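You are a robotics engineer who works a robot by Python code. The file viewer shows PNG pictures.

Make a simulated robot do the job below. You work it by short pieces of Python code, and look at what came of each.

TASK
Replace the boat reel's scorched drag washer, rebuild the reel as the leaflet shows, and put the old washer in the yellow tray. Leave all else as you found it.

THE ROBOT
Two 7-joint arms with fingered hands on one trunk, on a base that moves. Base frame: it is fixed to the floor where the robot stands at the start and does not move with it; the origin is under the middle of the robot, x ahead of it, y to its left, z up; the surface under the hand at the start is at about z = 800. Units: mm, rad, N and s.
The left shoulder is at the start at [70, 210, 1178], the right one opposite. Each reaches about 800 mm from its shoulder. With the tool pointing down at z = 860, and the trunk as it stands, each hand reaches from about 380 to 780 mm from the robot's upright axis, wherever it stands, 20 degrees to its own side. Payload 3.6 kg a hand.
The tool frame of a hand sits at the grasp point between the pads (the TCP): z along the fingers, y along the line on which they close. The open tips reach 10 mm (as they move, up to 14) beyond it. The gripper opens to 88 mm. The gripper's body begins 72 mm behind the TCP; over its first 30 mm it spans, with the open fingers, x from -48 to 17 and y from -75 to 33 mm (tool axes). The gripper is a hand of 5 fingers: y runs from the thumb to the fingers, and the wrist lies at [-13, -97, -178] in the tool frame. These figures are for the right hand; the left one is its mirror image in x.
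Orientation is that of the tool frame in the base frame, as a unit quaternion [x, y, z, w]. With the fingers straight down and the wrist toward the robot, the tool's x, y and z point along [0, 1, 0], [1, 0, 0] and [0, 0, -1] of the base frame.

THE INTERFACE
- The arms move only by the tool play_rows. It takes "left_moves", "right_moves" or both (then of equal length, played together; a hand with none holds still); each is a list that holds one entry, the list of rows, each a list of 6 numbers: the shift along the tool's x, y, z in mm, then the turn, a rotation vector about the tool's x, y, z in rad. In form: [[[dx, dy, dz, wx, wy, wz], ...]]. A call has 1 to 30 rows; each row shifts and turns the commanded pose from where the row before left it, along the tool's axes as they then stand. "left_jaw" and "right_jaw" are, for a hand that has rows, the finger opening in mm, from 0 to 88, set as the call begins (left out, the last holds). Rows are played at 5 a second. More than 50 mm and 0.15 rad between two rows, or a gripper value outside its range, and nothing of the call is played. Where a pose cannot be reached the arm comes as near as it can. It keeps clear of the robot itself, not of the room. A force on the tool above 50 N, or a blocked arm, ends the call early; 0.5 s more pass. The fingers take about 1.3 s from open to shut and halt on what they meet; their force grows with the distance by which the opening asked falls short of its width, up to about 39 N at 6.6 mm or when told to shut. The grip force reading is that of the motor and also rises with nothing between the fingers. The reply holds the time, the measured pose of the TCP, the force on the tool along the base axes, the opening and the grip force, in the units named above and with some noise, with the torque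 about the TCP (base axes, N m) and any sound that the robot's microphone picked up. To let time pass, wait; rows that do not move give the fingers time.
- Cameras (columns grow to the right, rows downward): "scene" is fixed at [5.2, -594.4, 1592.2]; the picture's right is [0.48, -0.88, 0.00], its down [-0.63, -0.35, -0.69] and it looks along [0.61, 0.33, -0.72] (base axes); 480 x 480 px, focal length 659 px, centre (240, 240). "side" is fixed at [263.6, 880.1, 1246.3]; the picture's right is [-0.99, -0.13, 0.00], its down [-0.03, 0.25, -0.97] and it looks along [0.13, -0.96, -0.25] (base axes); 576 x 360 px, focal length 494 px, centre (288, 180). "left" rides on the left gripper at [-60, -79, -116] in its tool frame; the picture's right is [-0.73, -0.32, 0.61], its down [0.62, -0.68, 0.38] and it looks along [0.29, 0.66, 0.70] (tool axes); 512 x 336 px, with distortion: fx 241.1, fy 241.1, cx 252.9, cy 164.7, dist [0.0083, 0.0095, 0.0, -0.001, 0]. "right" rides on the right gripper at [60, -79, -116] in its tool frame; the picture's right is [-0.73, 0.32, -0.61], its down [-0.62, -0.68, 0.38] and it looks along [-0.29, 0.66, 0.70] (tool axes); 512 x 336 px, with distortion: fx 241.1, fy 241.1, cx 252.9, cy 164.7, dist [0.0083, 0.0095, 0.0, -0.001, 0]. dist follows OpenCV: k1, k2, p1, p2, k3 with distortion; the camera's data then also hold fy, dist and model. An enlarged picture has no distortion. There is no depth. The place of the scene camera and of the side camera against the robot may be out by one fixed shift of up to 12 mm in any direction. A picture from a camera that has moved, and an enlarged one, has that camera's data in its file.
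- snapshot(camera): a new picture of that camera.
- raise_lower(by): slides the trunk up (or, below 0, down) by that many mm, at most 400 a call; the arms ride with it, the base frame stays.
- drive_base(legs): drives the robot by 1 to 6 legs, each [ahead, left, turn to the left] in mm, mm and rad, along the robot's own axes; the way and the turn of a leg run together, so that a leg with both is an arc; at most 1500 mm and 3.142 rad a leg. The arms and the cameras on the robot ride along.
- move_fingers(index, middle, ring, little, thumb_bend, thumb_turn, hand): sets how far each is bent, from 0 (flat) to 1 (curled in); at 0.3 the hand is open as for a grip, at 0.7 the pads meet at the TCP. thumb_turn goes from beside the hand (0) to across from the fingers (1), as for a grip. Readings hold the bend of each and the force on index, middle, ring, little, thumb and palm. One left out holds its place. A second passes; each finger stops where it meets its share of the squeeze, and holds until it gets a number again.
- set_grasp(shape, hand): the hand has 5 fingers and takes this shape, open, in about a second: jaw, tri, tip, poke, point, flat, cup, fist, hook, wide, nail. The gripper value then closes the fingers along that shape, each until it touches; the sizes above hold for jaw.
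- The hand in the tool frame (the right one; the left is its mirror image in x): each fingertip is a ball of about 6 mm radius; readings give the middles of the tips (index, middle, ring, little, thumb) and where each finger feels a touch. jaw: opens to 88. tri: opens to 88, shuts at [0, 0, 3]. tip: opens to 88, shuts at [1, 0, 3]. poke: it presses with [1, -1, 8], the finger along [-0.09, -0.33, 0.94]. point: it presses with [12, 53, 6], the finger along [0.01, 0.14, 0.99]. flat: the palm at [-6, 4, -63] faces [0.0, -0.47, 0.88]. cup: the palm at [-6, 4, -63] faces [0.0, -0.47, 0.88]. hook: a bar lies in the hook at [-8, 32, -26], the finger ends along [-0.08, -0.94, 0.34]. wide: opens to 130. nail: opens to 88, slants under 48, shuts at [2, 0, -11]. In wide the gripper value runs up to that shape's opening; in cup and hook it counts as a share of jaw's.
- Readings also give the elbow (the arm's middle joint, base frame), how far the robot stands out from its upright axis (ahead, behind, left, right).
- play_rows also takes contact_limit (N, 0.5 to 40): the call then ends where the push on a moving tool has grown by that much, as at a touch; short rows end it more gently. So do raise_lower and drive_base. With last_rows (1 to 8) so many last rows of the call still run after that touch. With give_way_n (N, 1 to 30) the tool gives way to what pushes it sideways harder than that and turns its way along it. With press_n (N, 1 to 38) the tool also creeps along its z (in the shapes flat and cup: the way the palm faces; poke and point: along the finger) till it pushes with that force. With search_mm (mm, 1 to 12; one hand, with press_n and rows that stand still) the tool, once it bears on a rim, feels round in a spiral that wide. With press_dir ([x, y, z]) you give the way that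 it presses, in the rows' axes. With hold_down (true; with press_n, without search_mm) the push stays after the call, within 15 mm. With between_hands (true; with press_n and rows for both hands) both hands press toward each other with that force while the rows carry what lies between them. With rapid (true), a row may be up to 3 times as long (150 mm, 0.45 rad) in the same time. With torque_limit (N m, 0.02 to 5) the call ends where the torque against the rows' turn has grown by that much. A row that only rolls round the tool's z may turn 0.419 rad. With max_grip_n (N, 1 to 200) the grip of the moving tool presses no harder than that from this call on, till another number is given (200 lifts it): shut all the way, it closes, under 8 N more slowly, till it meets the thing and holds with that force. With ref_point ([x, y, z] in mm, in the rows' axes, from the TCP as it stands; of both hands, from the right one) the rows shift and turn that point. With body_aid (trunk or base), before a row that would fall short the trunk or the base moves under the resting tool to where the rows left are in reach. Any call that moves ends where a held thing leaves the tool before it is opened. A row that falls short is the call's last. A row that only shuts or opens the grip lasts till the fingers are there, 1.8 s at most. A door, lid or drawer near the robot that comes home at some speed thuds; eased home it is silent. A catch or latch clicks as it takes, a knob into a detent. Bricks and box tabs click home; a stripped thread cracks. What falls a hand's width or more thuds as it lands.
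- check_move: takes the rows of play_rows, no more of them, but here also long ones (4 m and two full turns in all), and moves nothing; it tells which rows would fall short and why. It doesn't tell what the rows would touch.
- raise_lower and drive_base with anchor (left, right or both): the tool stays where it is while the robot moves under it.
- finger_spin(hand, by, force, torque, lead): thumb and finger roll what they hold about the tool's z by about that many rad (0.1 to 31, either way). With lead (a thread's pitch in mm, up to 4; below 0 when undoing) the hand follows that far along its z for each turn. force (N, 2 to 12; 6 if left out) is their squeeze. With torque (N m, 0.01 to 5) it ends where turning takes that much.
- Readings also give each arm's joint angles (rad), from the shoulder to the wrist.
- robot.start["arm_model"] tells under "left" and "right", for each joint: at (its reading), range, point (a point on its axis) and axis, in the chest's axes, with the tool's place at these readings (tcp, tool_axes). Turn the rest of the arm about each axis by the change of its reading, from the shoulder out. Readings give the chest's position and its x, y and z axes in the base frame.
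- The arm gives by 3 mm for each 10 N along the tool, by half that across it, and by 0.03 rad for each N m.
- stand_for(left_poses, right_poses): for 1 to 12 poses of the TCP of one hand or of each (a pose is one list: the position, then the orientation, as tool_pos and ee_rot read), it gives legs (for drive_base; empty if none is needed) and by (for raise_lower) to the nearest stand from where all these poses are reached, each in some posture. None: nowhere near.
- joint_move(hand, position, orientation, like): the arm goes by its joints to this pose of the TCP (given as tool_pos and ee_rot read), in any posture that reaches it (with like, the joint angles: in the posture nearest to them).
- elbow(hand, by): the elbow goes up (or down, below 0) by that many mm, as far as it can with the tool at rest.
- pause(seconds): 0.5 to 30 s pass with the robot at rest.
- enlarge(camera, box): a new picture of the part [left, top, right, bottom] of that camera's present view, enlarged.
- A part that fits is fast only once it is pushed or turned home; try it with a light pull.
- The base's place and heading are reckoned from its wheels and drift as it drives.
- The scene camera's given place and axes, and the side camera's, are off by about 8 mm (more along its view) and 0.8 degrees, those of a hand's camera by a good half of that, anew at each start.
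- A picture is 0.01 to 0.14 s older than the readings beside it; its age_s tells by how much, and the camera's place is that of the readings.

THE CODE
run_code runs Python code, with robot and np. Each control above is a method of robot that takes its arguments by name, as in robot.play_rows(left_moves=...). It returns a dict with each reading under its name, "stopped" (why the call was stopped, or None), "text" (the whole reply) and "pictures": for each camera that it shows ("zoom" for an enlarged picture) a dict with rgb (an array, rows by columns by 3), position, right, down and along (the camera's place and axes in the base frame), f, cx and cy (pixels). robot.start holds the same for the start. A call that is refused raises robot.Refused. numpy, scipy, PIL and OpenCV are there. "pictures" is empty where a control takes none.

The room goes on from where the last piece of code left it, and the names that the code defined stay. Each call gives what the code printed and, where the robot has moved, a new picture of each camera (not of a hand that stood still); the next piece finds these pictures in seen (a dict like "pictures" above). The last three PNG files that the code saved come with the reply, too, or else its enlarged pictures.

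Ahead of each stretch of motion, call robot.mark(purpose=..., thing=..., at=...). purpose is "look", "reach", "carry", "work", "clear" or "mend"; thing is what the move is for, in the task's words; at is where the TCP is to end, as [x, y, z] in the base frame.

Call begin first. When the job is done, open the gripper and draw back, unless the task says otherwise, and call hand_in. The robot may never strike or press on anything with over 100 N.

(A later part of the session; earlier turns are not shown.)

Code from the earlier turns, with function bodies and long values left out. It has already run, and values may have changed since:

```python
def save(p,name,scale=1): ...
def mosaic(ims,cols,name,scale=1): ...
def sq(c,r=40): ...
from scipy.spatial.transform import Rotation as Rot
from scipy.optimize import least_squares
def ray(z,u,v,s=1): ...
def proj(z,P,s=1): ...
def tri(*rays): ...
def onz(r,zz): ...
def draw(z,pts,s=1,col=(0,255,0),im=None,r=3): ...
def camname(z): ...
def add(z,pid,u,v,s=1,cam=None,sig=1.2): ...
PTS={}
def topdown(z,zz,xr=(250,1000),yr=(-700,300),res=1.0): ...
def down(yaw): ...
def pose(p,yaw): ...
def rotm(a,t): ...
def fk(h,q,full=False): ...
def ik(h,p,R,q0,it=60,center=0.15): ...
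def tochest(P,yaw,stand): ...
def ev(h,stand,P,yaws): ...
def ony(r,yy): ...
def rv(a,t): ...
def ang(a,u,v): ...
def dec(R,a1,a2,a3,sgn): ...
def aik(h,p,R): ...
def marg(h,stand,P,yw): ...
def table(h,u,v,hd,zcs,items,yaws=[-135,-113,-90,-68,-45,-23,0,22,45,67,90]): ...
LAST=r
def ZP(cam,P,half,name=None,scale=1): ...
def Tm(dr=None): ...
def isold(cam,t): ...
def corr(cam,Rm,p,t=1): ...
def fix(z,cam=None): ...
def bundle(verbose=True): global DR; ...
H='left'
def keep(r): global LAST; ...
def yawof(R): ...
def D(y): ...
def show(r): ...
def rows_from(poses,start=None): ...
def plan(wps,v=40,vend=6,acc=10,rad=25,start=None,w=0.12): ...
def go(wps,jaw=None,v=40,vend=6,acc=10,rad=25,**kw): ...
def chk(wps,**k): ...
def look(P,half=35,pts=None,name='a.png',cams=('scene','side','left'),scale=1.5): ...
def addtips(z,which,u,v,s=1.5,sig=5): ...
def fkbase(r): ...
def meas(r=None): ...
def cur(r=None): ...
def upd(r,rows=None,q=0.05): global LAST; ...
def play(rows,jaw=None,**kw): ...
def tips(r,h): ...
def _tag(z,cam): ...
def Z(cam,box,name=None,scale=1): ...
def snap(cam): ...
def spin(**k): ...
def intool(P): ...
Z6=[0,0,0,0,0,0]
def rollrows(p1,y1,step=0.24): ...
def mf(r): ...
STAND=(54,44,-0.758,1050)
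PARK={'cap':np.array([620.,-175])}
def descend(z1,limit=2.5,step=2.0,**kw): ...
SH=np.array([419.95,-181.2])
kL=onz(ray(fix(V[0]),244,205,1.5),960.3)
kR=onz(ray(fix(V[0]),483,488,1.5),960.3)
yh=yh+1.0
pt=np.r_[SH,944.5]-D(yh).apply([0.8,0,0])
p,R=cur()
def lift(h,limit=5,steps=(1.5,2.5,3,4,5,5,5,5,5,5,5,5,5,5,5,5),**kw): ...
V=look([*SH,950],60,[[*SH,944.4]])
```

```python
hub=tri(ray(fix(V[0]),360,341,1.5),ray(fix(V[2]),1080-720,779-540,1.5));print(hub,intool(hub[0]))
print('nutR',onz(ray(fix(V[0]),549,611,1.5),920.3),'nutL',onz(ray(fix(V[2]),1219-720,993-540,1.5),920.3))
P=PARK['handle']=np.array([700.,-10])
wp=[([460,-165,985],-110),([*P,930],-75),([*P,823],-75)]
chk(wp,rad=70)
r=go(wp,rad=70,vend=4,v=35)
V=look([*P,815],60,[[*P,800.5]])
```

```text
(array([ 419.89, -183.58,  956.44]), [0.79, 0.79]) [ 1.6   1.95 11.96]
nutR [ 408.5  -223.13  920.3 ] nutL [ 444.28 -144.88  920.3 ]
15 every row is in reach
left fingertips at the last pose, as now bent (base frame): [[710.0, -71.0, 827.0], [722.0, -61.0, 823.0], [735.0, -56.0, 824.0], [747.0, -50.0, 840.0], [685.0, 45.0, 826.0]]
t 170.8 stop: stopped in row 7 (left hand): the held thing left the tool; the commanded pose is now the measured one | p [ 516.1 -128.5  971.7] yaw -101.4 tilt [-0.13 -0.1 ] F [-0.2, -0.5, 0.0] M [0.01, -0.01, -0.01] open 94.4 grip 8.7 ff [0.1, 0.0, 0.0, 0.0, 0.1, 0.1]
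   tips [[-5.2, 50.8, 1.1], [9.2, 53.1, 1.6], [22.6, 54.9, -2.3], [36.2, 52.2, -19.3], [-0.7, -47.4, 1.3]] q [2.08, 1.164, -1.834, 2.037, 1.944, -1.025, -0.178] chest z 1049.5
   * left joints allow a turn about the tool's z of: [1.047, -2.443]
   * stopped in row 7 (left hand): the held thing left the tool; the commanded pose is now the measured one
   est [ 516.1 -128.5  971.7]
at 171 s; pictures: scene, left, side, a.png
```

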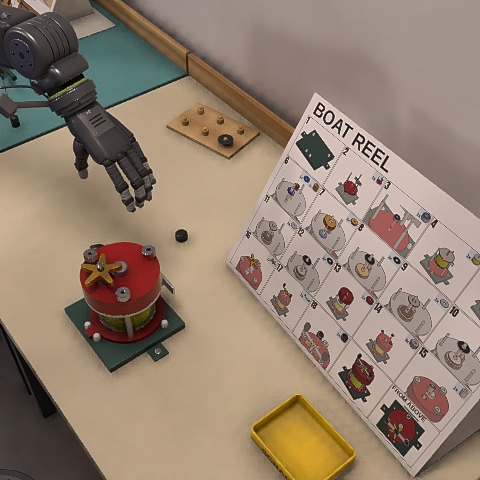

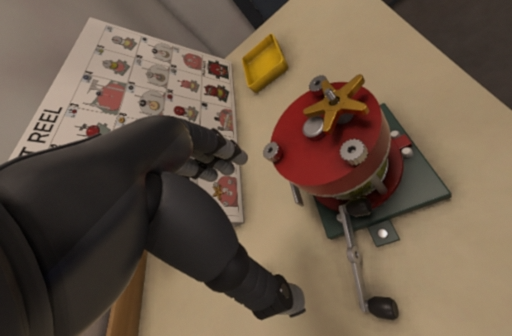

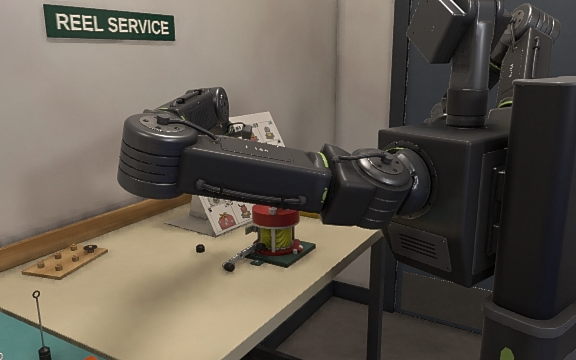

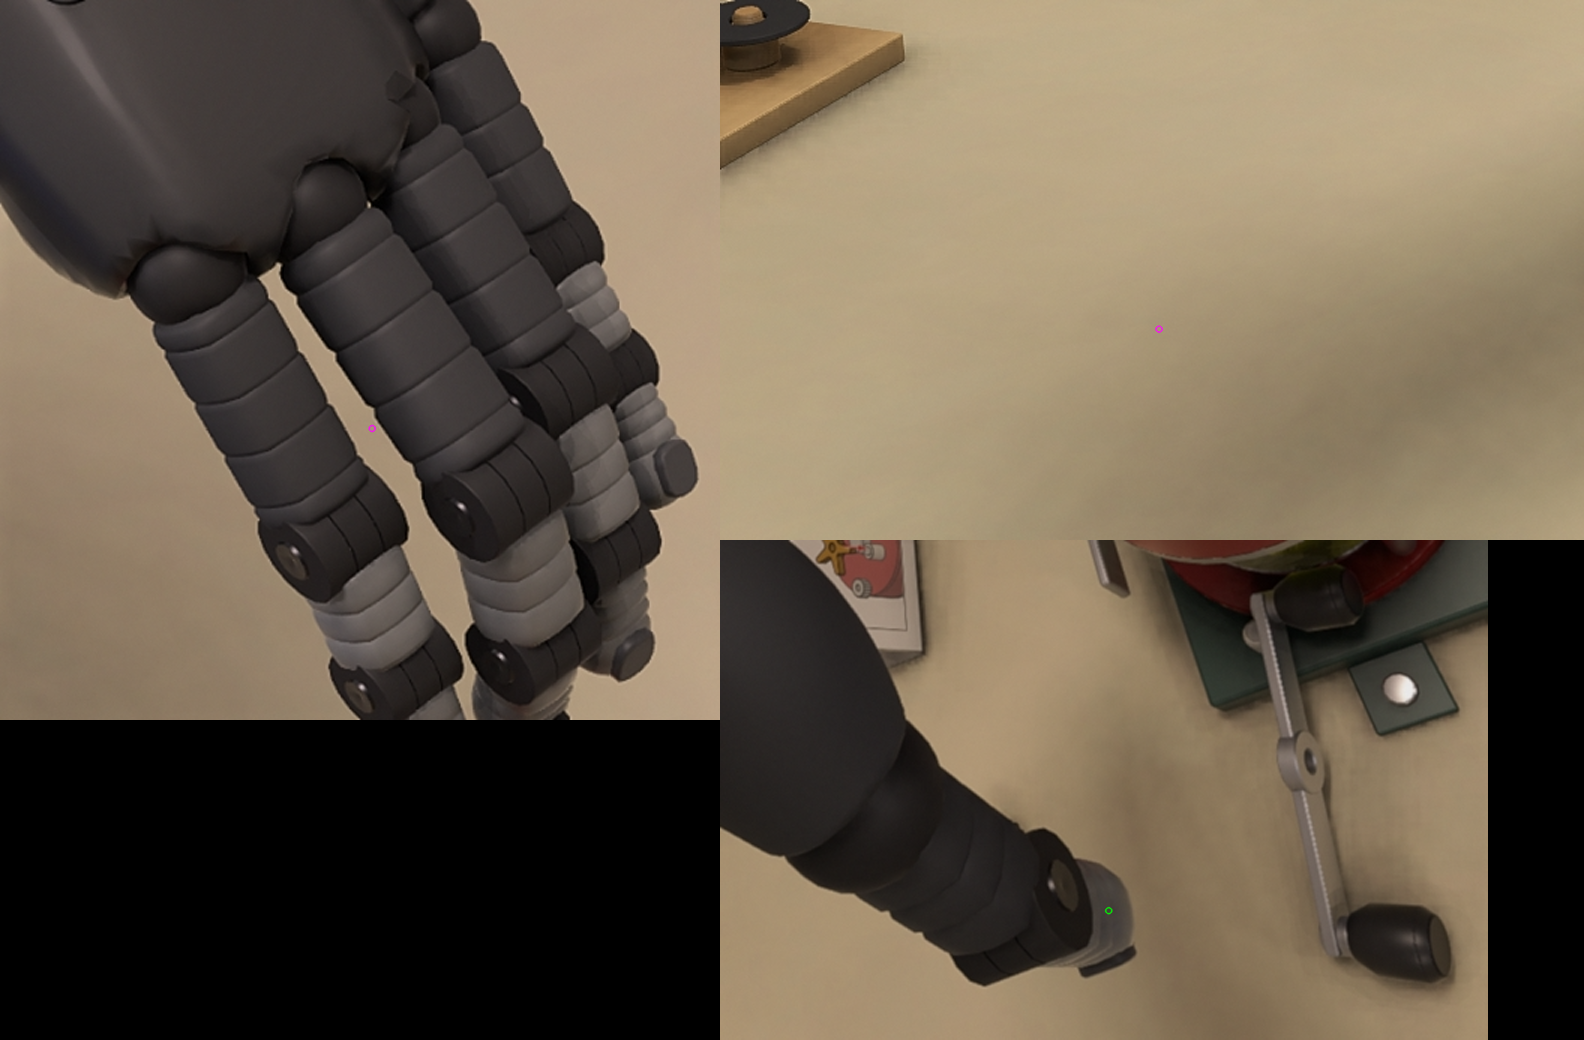

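```python
Vh=Z('left',[325,195,415,330],'a.png',2.5)
Vs=Z('side',[212,232,292,282],'b.png',2)
print(Vh['rgb'].shape)
Vl=Z('left',[330,195,385,240],'c.png',2)
```

```text
(333, 512, 3)
at 171 s; pictures: a.png, b.png, c.png
```

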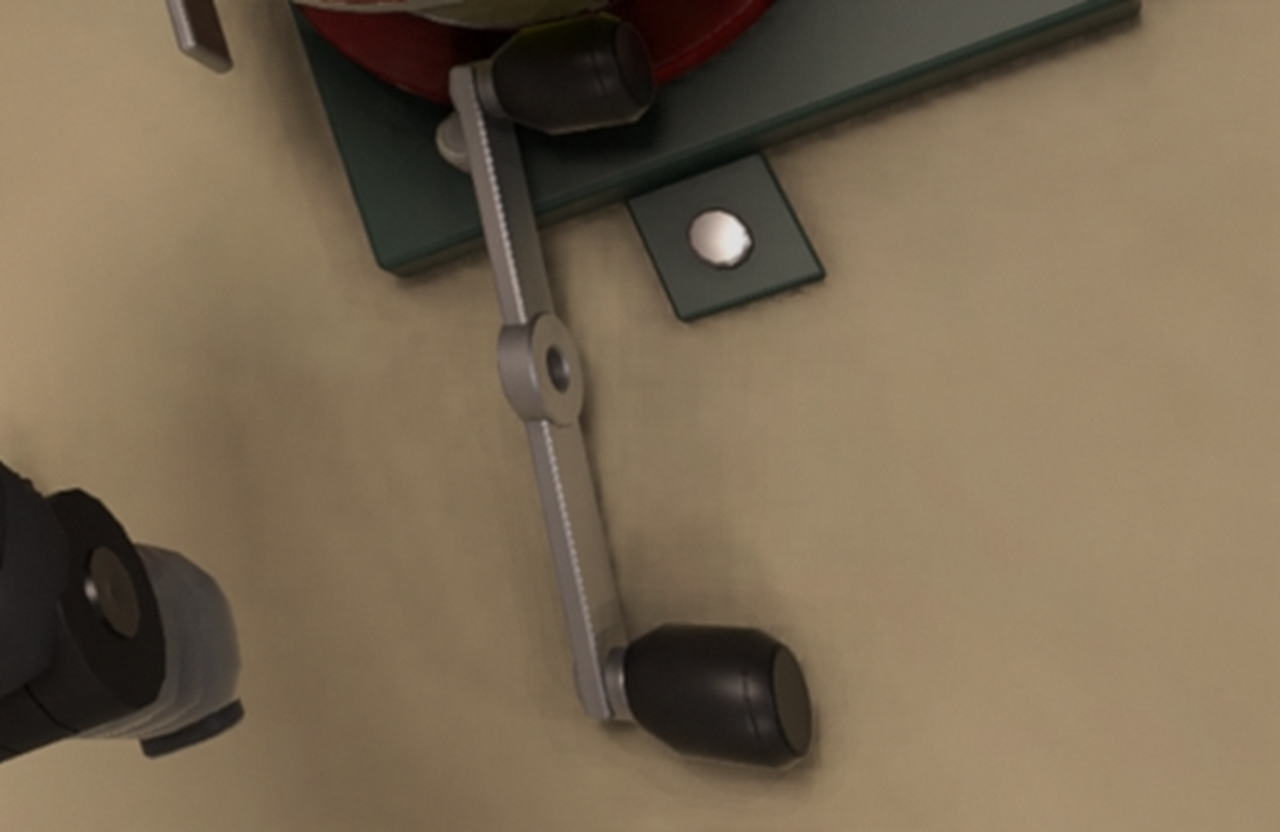

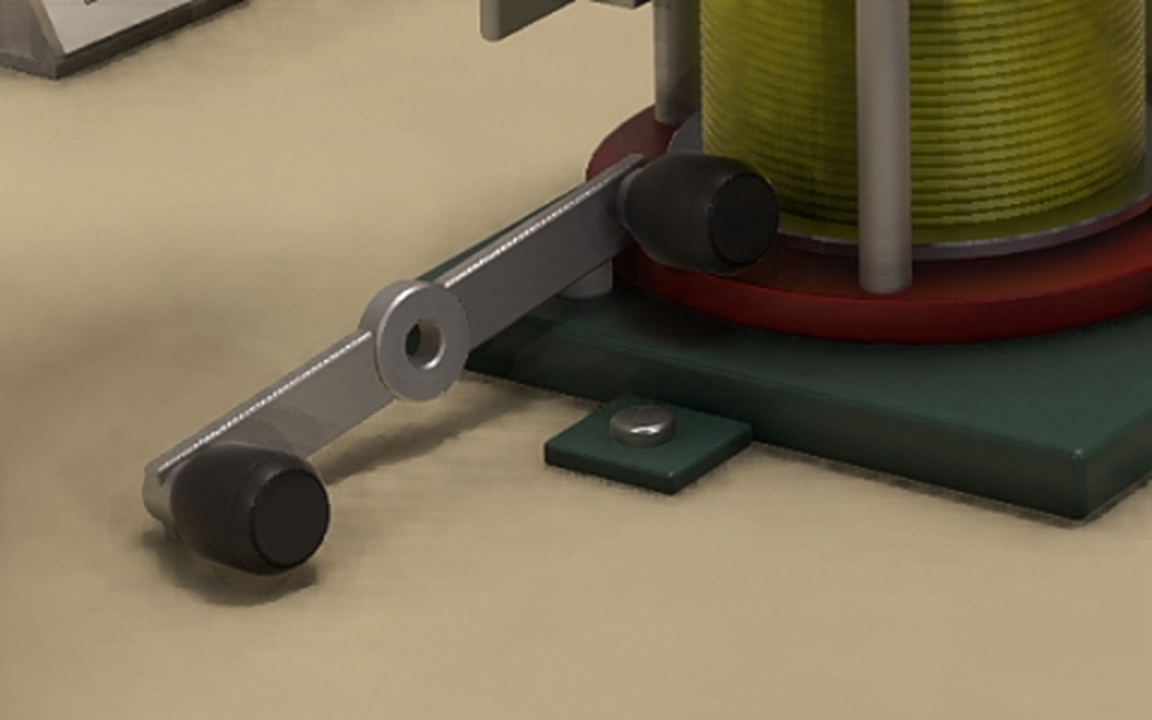

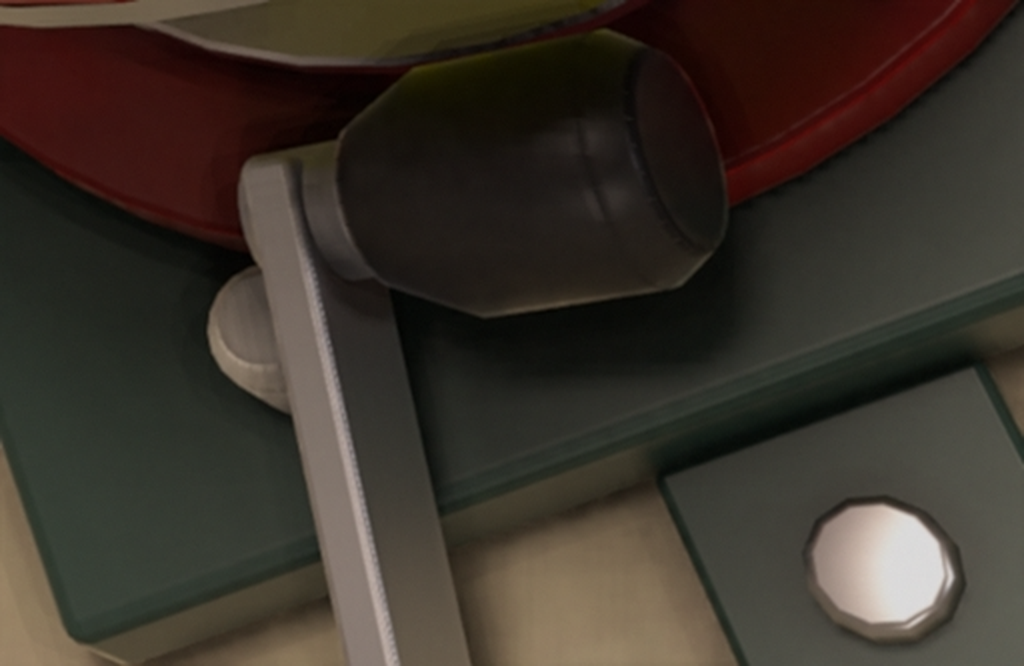

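```python
fh,fs=fix(Vh),fix(Vs)
hb=tri(ray(fh,558,367,2.5),ray(fs,423,343,2));k1=tri(ray(fh,791,699,2.5),ray(fs,290,516,2));k2=tri(ray(fh,632,67,2.5),ray(fs,743,219,2))
print(hb,k1,k2)
e1=k1[0]-k2[0];print(np.linalg.norm(e1));e1/=np.linalg.norm(e1)
up=(k1[0]+k2[0])/2-hb[0];print(np.linalg.norm(up),up@e1);up-=e1*(up@e1);up/=np.linalg.norm(up);print(e1,up,np.degrees(np.arctan2(e1[1],e1[0])),np.degrees(np.arctan2(up[1],up[0])))
print(tri(ray(fh,719,237,2.5),ray(fs,642,419,2)),PTS['scrL'])
```

```text
(array([ 510.29, -121.74,  818.45]), [0.25, 0.25]) (array([519.49, -71.15, 812.56]), [0.44, 0.44]) (array([ 465.18, -142.26,  831.9 ]), [0.7, 0.7])
91.54917483410217
23.718545628360435 0.22584469039838462
[ 0.59  0.78 -0.21] [-0.76  0.63  0.16] 52.628813667036354 140.60210702123464
(array([ 477.21, -122.12,  807.44]), [0.26, 0.26]) [ 476.66 -121.46  807.53]
at 171 s; pictures: none, as the robot has not moved
```

```python
Rh0=Rot.from_matrix(np.stack([e1,np.cross(up,e1),up],1))   # handle axes: x to the free knob, z knobs' way
G=k1[0]-9.5*up
yv=-e1.copy();yv=Rot.from_rotvec(up*np.radians(4)).apply(yv);print(yv)
if yv[2]>0.21: yv=Rot.from_rotvec(-up*np.radians(8)).apply(yv)
hz=np.cross(yv,up);hz*=-np.sign(hz[2])   # across the knob, downward
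a=np.radians(45);zv=hz*np.cos(a)-up*np.sin(a)
Rg=Rot.from_matrix(np.stack([np.cross(yv,zv),yv,zv],1));print(Rg.as_matrix(),np.degrees(np.arccos(-zv[2])))
Pg=G-Rg.apply([0,-0.5,3.0]);print(G,Pg)
print('tips z',[ (Pg+Rg.apply(t)) for t in ([-7.2,19.3,3.5],[7.3,19.9,3.5],[0.2,-20,2.2],[-7.2,12,3.5],[0,-14,2.2])])
def margR(P,R):
    Rz=rotm([0,0,1],-STAND[2]);Q,E_,mg=aik(H,Rz@(np.array(P)-[STAND[0],STAND[1],STAND[3]]),Rz@R.as_matrix())
    k=(E_[:,1]>120)&(E_[:,2]>-150)
    return (np.round(Q[k][np.argmax(mg[k])],2),np.round(E_[k][np.argmax(mg[k])]),round(mg[k].max(),2)) if k.any() else None
print(margR(Pg,Rg))
rel=Rh0.inv()*Rg;prel=Rh0.inv().apply(Pg-hb[0]);print(prel)
for ye in (52,80,110,140,170):
    Rh1=Rot.from_euler('z',ye,degrees=True);R1=Rh1*rel;P1=np.array([690,-10,805.6])+Rh1.apply(prel)
    print(ye,P1,R1.as_matrix()[:,2],margR(P1,R1))
```

```text
[-0.57 -0.77  0.28]
[[ 0.69 -0.61  0.39]
 [-0.44 -0.78 -0.45]
 [ 0.58  0.14 -0.8 ]] 36.42744746464564
[526.74 -77.1  811.03] [525.27 -76.14 813.51]
tips z [array([509.88, -89.62, 809.32]), array([519.54, -96.4 , 817.76]), array([538.46, -61.63, 808.99]), array([514.33, -83.93, 808.27]), array([534.66, -66.22, 809.74])]
(array([-0.75,  1.64,  0.34,  2.28, -1.48,  0.26,  2.01]), array([108., 517.,   4.]), np.float64(0.24))
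[45.35 -2.08 16.34]
52 [719.56  24.46 821.94] [-0.53  0.47 -0.71] None
80 [699.93  34.3  821.94] [-0.69  0.17 -0.71] None
110 [676.44  33.33 821.94] [-0.68 -0.19 -0.71] (array([ 1.78,  1.22, -2.33,  1.08, -0.19,  1.3 ,  2.24]), array([193., 493.,   6.]), np.float64(0.12))
140 [656.59  20.75 821.94] [-0.49 -0.51 -0.71] (array([-0.39,  1.85, -0.25,  1.65,  0.13,  0.6 ,  2.28]), array([123., 508.,  61.]), np.float64(0.71))
170 [645.7   -0.07 821.94] [-0.17 -0.69 -0.71] (array([ 1.58,  1.73, -1.96,  2.08, -2.16,  0.3 , -1.65]), array([ 45., 519., -12.]), np.float64(0.44))
at 171 s; pictures: none, as the robot has not moved
```

```python
Pa=Pg-Rg.apply([0,0,45])
wp=[(Pa+[10,10,50],Rg),(Pa,Rg),(Pg,Rg)]
chk(wp,rad=40)
Rz=rotm([0,0,1],-STAND[2]);Q,E_,mg=aik(H,Rz@(Pg-[STAND[0],STAND[1],STAND[3]]),Rz@Rg.as_matrix());print(np.c_[Q,E_,mg][(E_[:,2]>-100)])
print(LAST['left_joint angles'])
```

```text
13 every row is in reach
left fingertips at the last pose, as now bent (base frame): [[492.0, -114.0, 815.0], [500.0, -122.0, 824.0], [507.0, -129.0, 835.0], [511.0, -124.0, 856.0], [555.0, -41.0, 805.0]]
[[ -0.75   1.64   0.34   2.28  -1.48   0.26   2.01 107.94 517.     3.67   0.24]
 [ -0.58   1.72   0.13   2.28  -1.4    0.18   1.96 117.23 514.68  24.11   0.24]
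 [ -0.54   1.79   0.05   2.28  -1.23   0.11   1.82 127.19 510.61  43.96   0.24]
 [ -0.53   1.87   0.     2.28  -0.45   0.04   1.06 137.76 504.83  63.05   0.24]
 [ -0.54   1.95  -0.03   2.28   1.06   0.07  -0.41 148.86 497.37  81.24   0.24]
 [ -0.55   2.02  -0.07   2.28   1.35   0.15  -0.67 160.4  488.3   98.39   0.24]
 [ -0.56   2.1   -0.09   2.28   1.45   0.23  -0.74 172.28 477.68 114.38   0.24]
 [ -0.57   2.18  -0.12   2.28   1.51   0.31  -0.77 184.44 465.6  129.07   0.24]
 [ -0.59   2.26  -0.15   2.28   1.55   0.39  -0.78 196.76 452.15 142.37   0.24]
 [ -0.61   2.33  -0.17   2.28   1.59   0.47  -0.78 209.15 437.42 154.16   0.23]
 [ -0.63   2.41  -0.2    2.28   1.61   0.55  -0.77 221.53 421.54 164.36   0.16]
 [ -0.65   2.48  -0.23   2.28   1.64   0.63  -0.76 233.8  404.61 172.89   0.08]
 [ -0.67   2.56  -0.25   2.28   1.67   0.71  -0.75 245.86 386.78 179.69   0.01]
 [ -0.75   1.64   0.34   2.28   1.66  -0.26  -1.14 107.94 517.     3.67   0.24]
 [ -0.58   1.72   0.13   2.28   1.74  -0.18  -1.18 117.23 514.68  24.11   0.24]
 [ -0.54   1.79   0.05   2.28   1.91  -0.11  -1.32 127.19 510.61  43.96   0.24]
 [ -0.53   1.87   0.     2.28   2.7   -0.04  -2.08 137.76 504.83  63.05   0.17]
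 [ -0.54   1.95  -0.03   2.28  -2.09  -0.07   2.74 148.86 497.37  81.24   0.24]
 [ -0.55   2.02  -0.07   2.28  -1.79  -0.15   2.47 160.4  488.3   98.39   0.24]
 [ -0.56   2.1   -0.09   2.28  -1.69  -0.23   2.4  172.28 477.68 114.38   0.24]
 [ -0.57   2.18  -0.12   2.28  -1.63  -0.31   2.37 184.44 465.6  129.07   0.24]
 [ -0.59   2.26  -0.15   2.28  -1.59  -0.39   2.37 196.76 452.15 142.37   0.24]
 [ -0.61   2.33  -0.17   2.28  -1.56  -0.47   2.37 209.15 437.42 154.16   0.23]
 [ -0.63   2.41  -0.2    2.28  -1.53  -0.55   2.37 221.53 421.54 164.36   0.16]
 [ -0.65   2.48  -0.23   2.28  -1.5   -0.63   2.38 233.8  404.61 172.89   0.08]
 [ -0.67   2.56  -0.25   2.28  -1.48  -0.71   2.39 245.86 386.78 179.69   0.01]
 [ -0.22   1.32  -0.03   2.28  -1.63   0.59   2.02  78.94 508.66 -80.98   0.24]
 [ -0.2    1.4   -0.1    2.28  -1.6    0.51   2.02  84.86 513.37 -59.71   0.24]
 [ -0.1    1.48  -0.23   2.28  -1.57   0.43   2.03  91.7  516.34 -38.4    0.24]
 [  0.69   1.54  -1.06   2.28  -1.53   0.35   2.02  99.41 517.55 -17.22   0.24]
 [ -0.22   1.32  -0.03   2.28   1.52  -0.59  -1.12  78.94 508.66 -80.98   0.24]
 [ -0.2    1.4   -0.1    2.28   1.54  -0.51  -1.12  84.86 513.37 -59.71   0.24]
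 [ -0.1    1.48  -0.23   2.28   1.57  -0.43  -1.11  91.7  516.34 -38.4    0.24]
 [  0.69   1.54  -1.06   2.28   1.61  -0.35  -1.12  99.41 517.55 -17.22   0.24]]
[2.08, 1.164, -1.834, 2.037, 1.944, -1.025, -0.178]
at 171 s; pictures: scene, side
```

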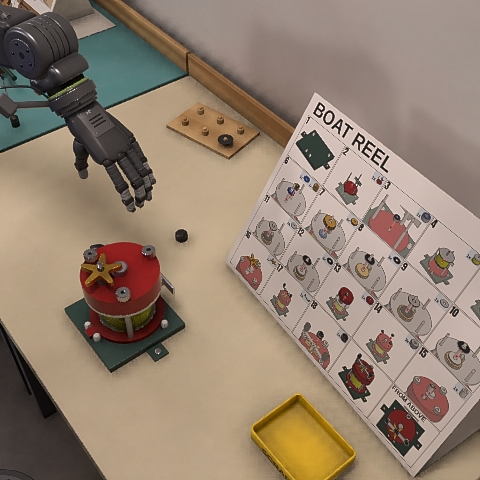

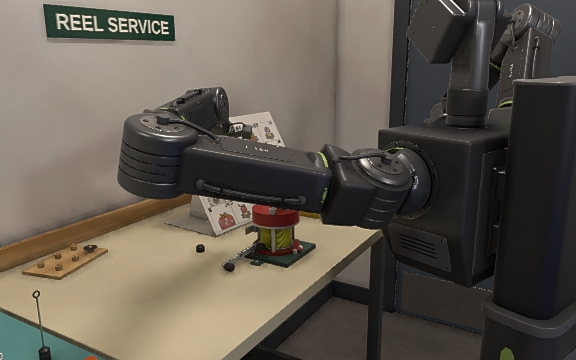

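```python
robot.mark(purpose='mend',thing='handle',at=Pg.tolist())
r=robot.set_grasp(shape='tri',hand=H);upd(r,[]);show(r)
Pa=Pg-Rg.apply([0,0,28])
r=go([(Pa+[5,15,60],Rg),(Pa,Rg)],rad=40,jaw=30,v=30,vend=4);print(r['left_elbow'])
V=look(G,35,[G,k1[0],hb[0]],cams=('side','left'))
```

```text
t 171.7 stop: None | p [ 516.4 -128.8  969.9] yaw -101.5 tilt [-0.14 -0.22] F [-0.5, -0.6, 0.7] M [-0.01, -0.01, 0.0] open 87.8 grip 0.1 ff [0.1, 0.0, 0.0, 0.0, 0.0, 0.1]
   tips [[-6.7, 50.4, 2.1], [7.4, 49.7, 2.8], [21.0, -5.7, -42.2], [31.7, -6.9, -48.0], [-0.2, -50.4, 0.9]] q [2.079, 1.162, -1.833, 2.039, 1.946, -1.025, -0.178] chest z 1049.5
t 174.4 stop: None | p [516.  -62.8 835.7] yaw -128.4 tilt [ 22.16 -25.91] F [0.5, -0.3, -0.3] M [-0.02, 0.01, 0.0] open 29.3 grip 0.1 ff [0.0, 0.1, 0.0, 0.0, 0.1, 0.0]
   tips [[-7.3, 21.3, 2.9], [7.1, 21.1, 3.0], [20.7, -6.0, -45.8], [30.7, -5.8, -53.0], [0.2, -21.0, 2.9]] q [1.742, 1.639, -2.037, 2.361, 1.639, -0.412, -1.117] chest z 1049.6
   * left joints allow a turn about the tool's z of: [2.967, -0.175]
   est [515.29 -63.13 835.86]
[466.3, 370.5, 1037.5]
at 174 s; pictures: scene, left, side, a.png
```

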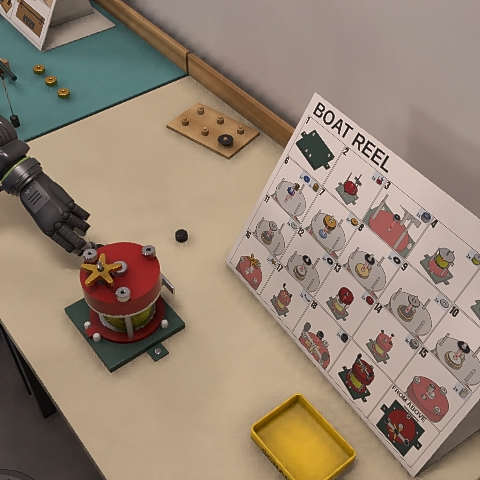

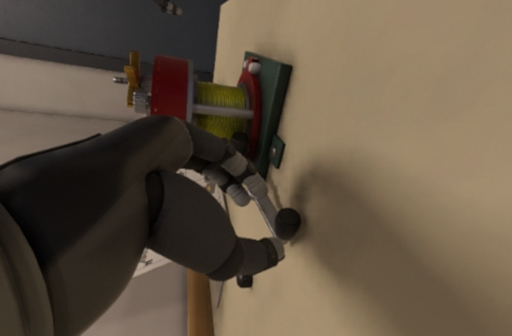

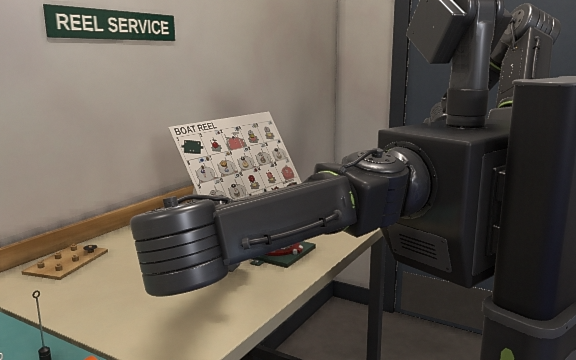

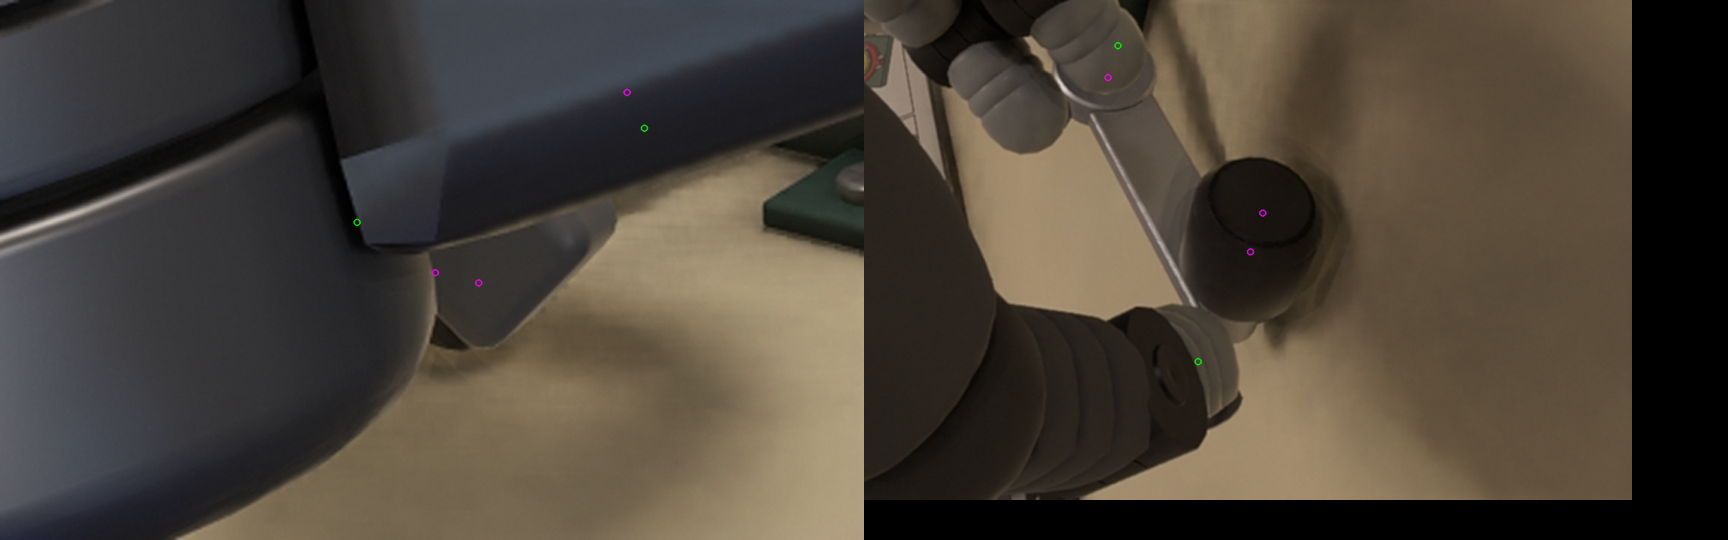

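```python
Pg2=Pg+Rg.apply([0,1.3,0])
p,R=cur()
r=play(rows_from([(p+(Pg2-p)*t,Rg) for t in (0.15,0.35,0.55,0.72,0.85,0.94,1.0)]),contact_limit=4)
r=play([Z6,Z6,Z6],jaw=0,max_grip_n=14)
V=look(G,35,[G,k1[0],hb[0]],cams=('side','left'))
```

```text
t 176.3 stop: None | p [524.1 -76.9 814.3] yaw -128.4 tilt [ 22.11 -25.79] F [0.8, -0.7, -0.2] M [-0.01, -0.04, 0.01] open 29.3 grip 0.0 ff [0.0, 0.0, 0.0, 0.0, 0.0, 0.0]
   tips [[-7.3, 21.3, 2.9], [7.1, 21.1, 3.0], [20.7, -6.0, -45.8], [30.7, -5.8, -53.0], [0.2, -21.0, 2.9]] q [1.693, 1.552, -2.066, 2.297, 1.595, -0.326, -1.094] chest z 1049.5
   * left joints allow a turn about the tool's z of: [2.967, 0.0]
   est [524.31 -77.04 813.96]
t 178.1 stop: None | p [524.1 -76.9 814.6] yaw -128.3 tilt [ 22.23 -25.8 ] F [0.9, 1.0, 1.1] M [-0.02, -0.02, 0.03] open 10.4 grip 9.6 ff [5.9, 4.0, 0.1, 0.0, 8.9, 0.0]
   tips [[-7.3, 13.0, 4.6], [8.4, 9.9, 2.6], [21.0, -6.4, -51.9], [29.7, -6.1, -56.7], [0.7, -12.0, 3.7]] q [1.693, 1.553, -2.066, 2.297, 1.595, -0.325, -1.094] chest z 1049.6
   * left_mean force: [0.18, -0.02, 0.61]
   * left_touch: [[-6.9, 8.8, 3.1], [5.2, 8.1, 5.8], -, -, [-0.5, -8.1, 3.1]]
   * right_mean force: [0.16, 0.02, 0.05]
   * left joints allow a turn about the tool's z of: [2.967, 0.0]
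   est [524.23 -76.99 814.2 ]
at 178 s; pictures: scene, left, side, a.png
```

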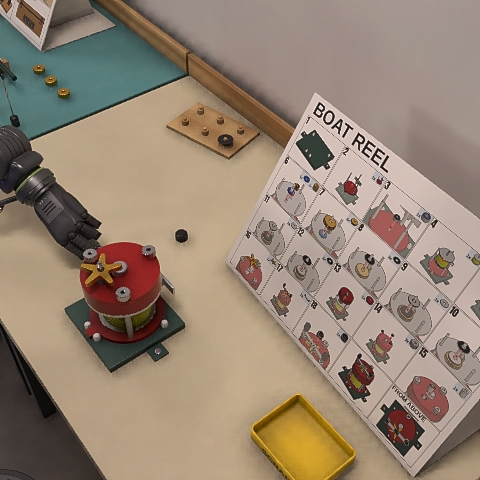

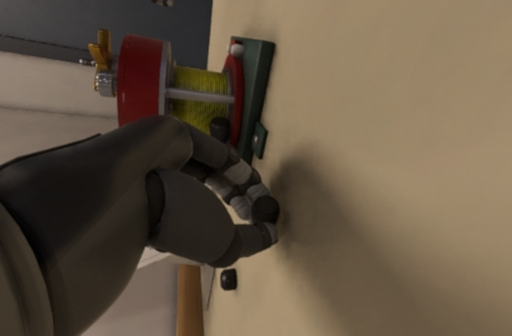

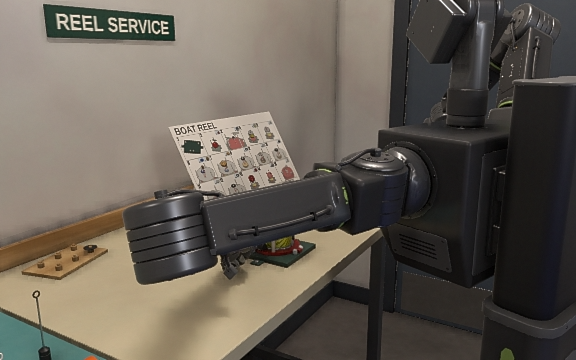

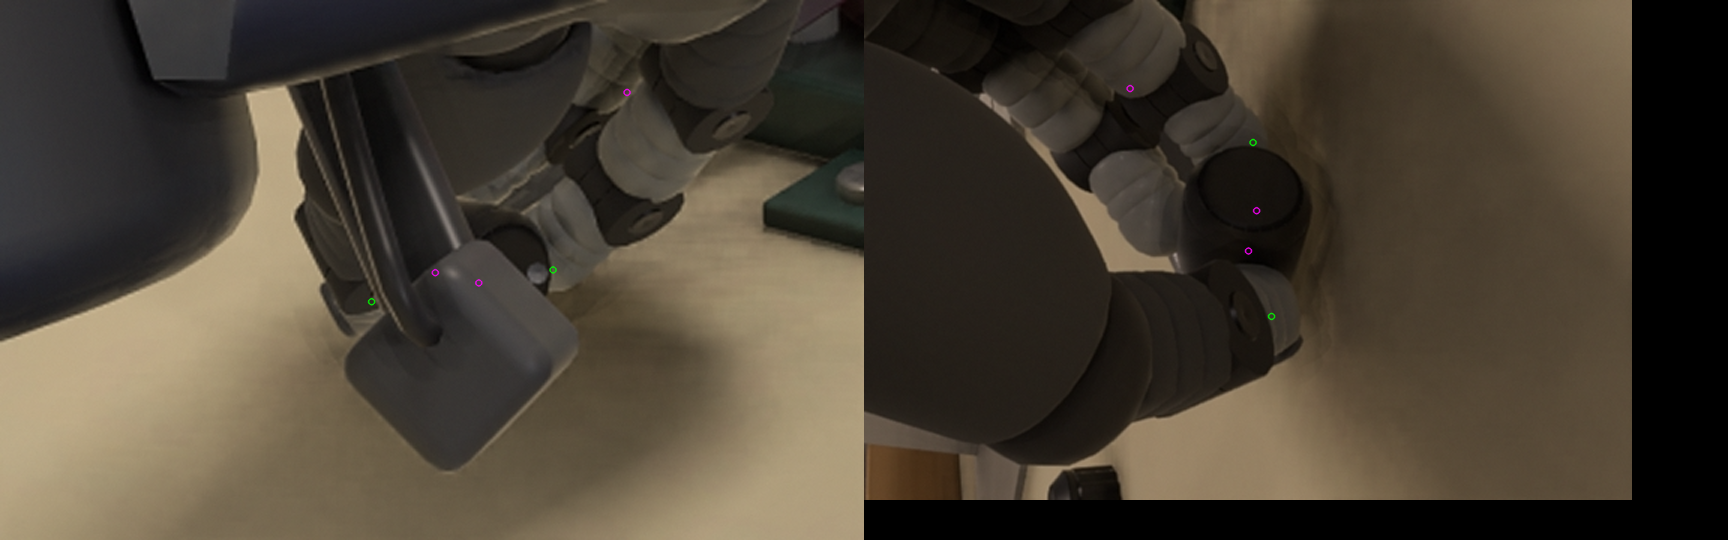

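```python
robot.mark(purpose='mend',thing='handle',at=[640,20,822])
p,R=cur()
r=go([(p+[3,4,14],R),(p+[35,45,22],R),(p+[70,70,25],R)],v=16,acc=5,rad=10,vend=4)
p,R=cur()
hubp=p+R.apply(Rg.inv().apply(hb[0]-Pg2));k2p=p+R.apply(Rg.inv().apply(k2[0]-Pg2));k1p=p+R.apply(Rg.inv().apply(k1[0]-Pg2))
V=look(hubp,65,[hubp,k1p,k2p])
```

```text
t 181.1 stop: None | p [595.2  -6.7 837.7] yaw -128.4 tilt [ 22.16 -25.91] F [0.1, -0.3, 0.2] M [0.0, 0.0, -0.02] open 9.6 grip 13.3 ff [9.6, 4.1, 0.1, 0.0, 11.8, 0.0]
   tips [[-6.8, 13.9, 4.1], [8.1, 9.4, 2.1], [20.6, -3.7, -55.3], [30.4, -4.5, -58.7], [-0.2, -9.5, 1.0]] q [1.866, 1.744, -2.084, 2.086, 2.18, -0.635, -1.737] chest z 1049.0
   * left_touch: [[-6.0, 11.3, 2.6], [5.5, 7.1, 6.4], -, -, [-0.7, -6.0, 2.9]]
   * left joints allow a turn about the tool's z of: [2.443, -0.698]
   est [594.68  -6.86 838.51]
at 181 s; pictures: scene, left, side, a.png
```

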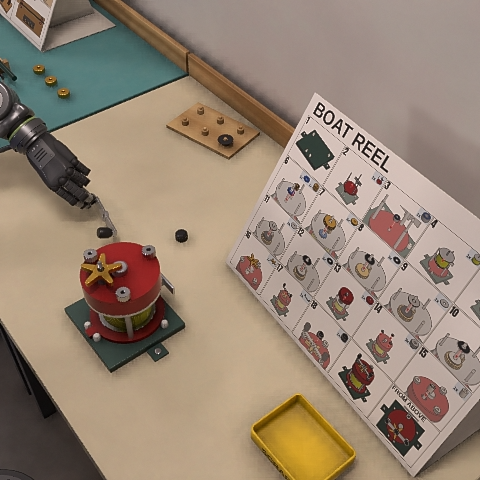

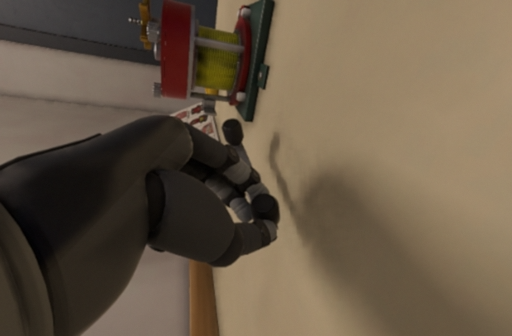

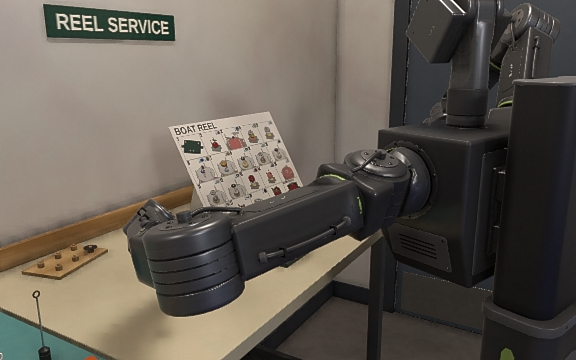

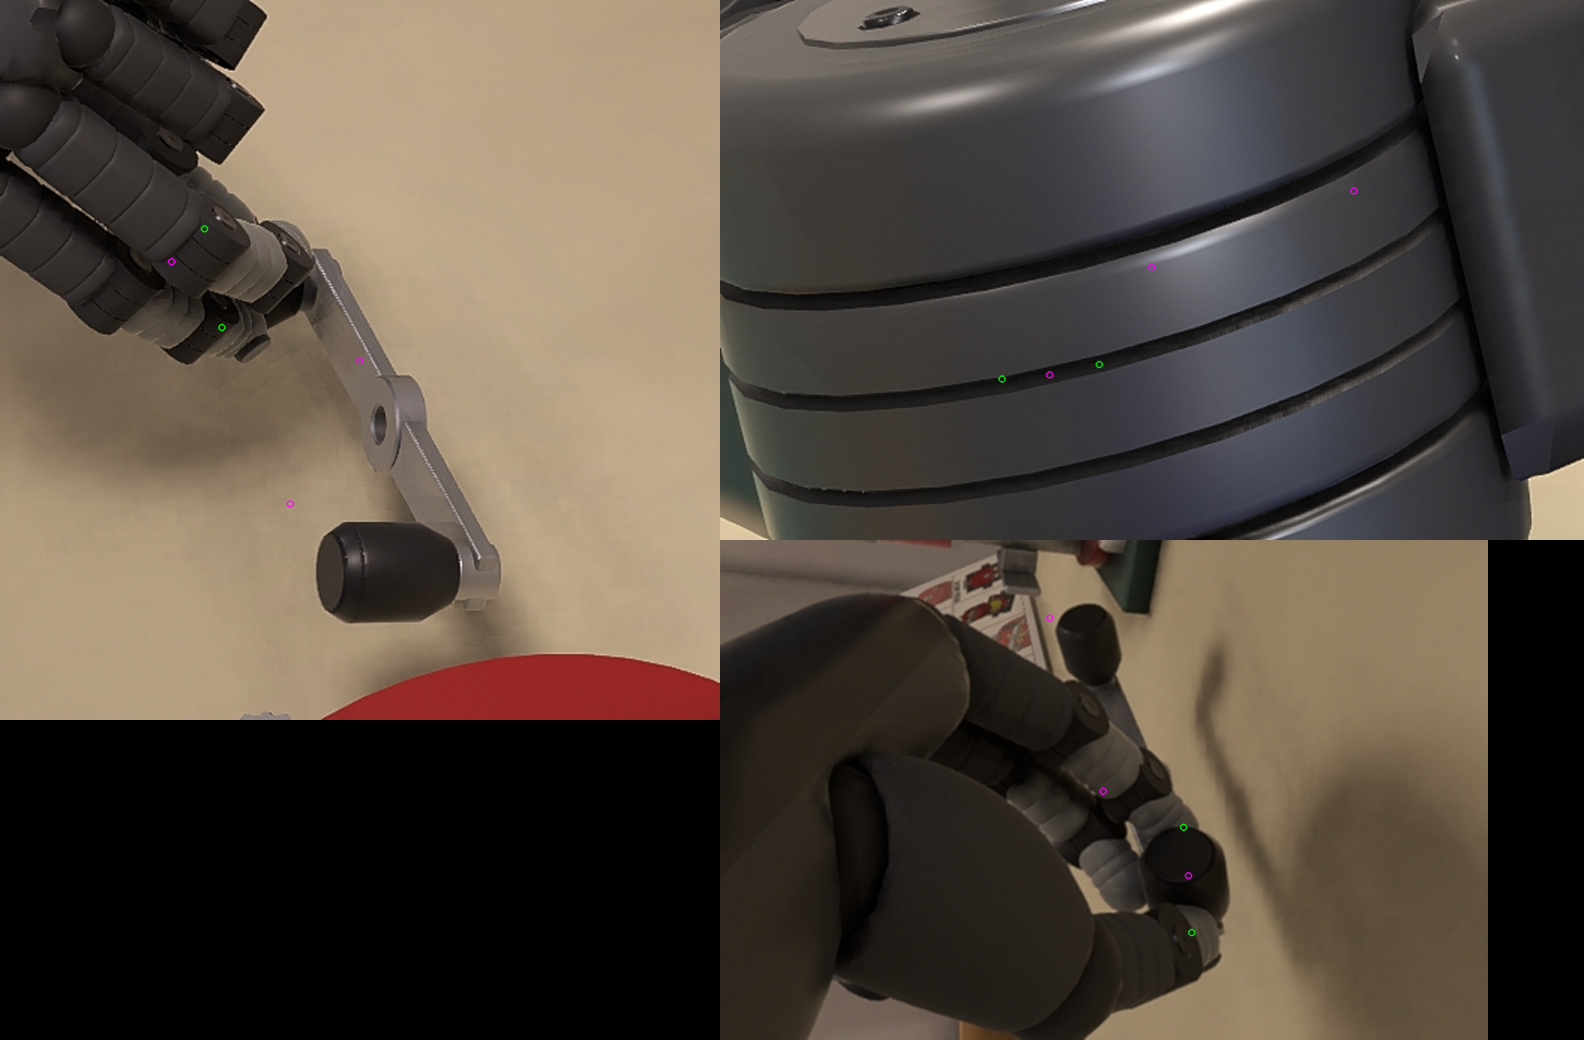

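```python
HM={'hub':np.array([0,0,0.]),'k1':np.array([45.75,0,23.9]),'k2':np.array([-45.75,0,23.9])}
def fitpose(obs,p0,R0,model):
    def f(x):
        Rm=R0*Rot.from_rotvec(x[3:]);out=[]
        for z,key,u,v,s in obs:
            o,d=ray(fix(z),u,v,s);out.append(np.cross(p0+x[:3]+Rm.apply(model[key])-o,d))
        return np.r_[np.concatenate(out),x[:3]/30,x[3:]/2]
    s=least_squares(f,np.zeros(6));print('fit res',np.abs(s.fun).max())
    return p0+s.x[:3],R0*Rot.from_rotvec(s.x[3:])
p,R=cur()
ph,Rh=fitpose([(V[0],'hub',378,425,1.5),(V[0],'k2',329,573,1.5),(V[2],'k2',362,79,1.5),(V[2],'k1',458,312,1.5)],hubp,R*Rg.inv()*Rh0,HM)
print(ph,Rh.as_matrix())
rel=Rh.inv()*R;prel=Rh.inv().apply(p-ph);print(prel,rel.as_matrix())
ye0=np.degrees(np.arctan2(*Rh.as_matrix()[1::-1,0]));print(Rh.as_euler('ZYX',degrees=True))
ez,ey,ex=Rh.as_euler('ZYX',degrees=True)
def hand_for(ye,pitch,roll,knobpos):
    Rh1=Rot.from_euler('ZYX',[ye,pitch,roll],degrees=True);return (np.array(knobpos,float),Rh1*rel)
n=16;tt=(1-np.cos(np.pi*np.arange(1,n+1)/n))/2*0.6+0.4*np.arange(1,n+1)/n
pend=np.array([650,25,805.6+prel[2]+12])
poses=[hand_for(ez+(130-ez)*t,ey*(1-t),ex*(1-t),p+(pend-p)*t+[0,0,10*np.sin(np.pi*t)]) for t in tt]
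rows=rows_from(poses);print(np.max([np.linalg.norm(w[3:]) for w in rows]),poses[-1][1].as_matrix())
print(robot.check_move(left_moves=[rows])['text'])
```

```text
fit res 0.4587942448696829
[576.85 -55.98 831.73] [[ 0.58 -0.38 -0.72]
 [ 0.81  0.18  0.56]
 [-0.08 -0.91  0.42]]
[49.63 -3.92 17.29] [[-0.   -1.   -0.08]
 [-0.87 -0.04  0.5 ]
 [-0.5   0.07 -0.86]]
[ 54.42   4.58 -65.34]
0.14311198356020752 [[ 0.67  0.67 -0.33]
 [ 0.55 -0.74 -0.38]
 [-0.5   0.07 -0.86]]
every row is in reach
left fingertips at the last pose, as now bent (base frame): [[652.0, 8.0, 836.0], [660.0, 21.0, 830.0], [678.0, 60.0, 872.0], [686.0, 67.0, 870.0], [642.0, 31.0, 833.0]]
at 181 s; pictures: scene, side
```

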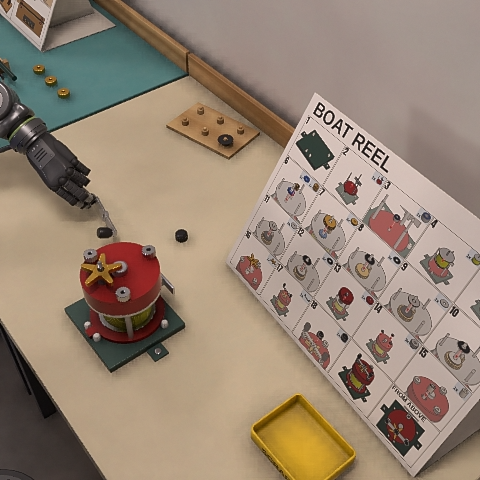

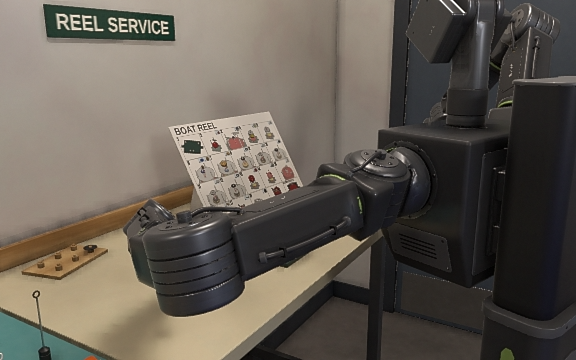

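```python
r=play(rows)
p,R=cur();Rh1=R*rel.inv();ph1=p-Rh1.apply(prel)
V=look(ph1+[0,0,5],62,[ph1+Rh1.apply(HM[k]) for k in HM])
```

```text
t 184.8 stop: None | p [649.1  24.1 835.2] yaw -47.9 tilt [-19.13 -22.01] F [-1.0, 1.0, -0.3] M [0.0, 0.08, 0.0] open 9.3 grip 14.0 ff [11.6, 4.7, 0.0, 0.1, 11.3, 0.1]
   tips [[-8.2, 12.6, 4.2], [6.6, 6.7, 1.0], [20.6, -3.7, -55.3], [30.4, -4.5, -58.7], [-0.2, -9.5, 1.0]] q [1.775, 1.698, -1.983, 1.845, 2.094, -0.656, -0.101] chest z 1048.6
   * left_touch: [[-6.9, 9.8, 3.6], [4.2, 3.8, 7.3], -, -, [-0.8, -6.0, 2.1]]
   * left joints allow a turn about the tool's z of: [1.222, -1.396]
   est [649.6   24.6  835.03]
at 185 s; pictures: scene, left, side, a.png
```

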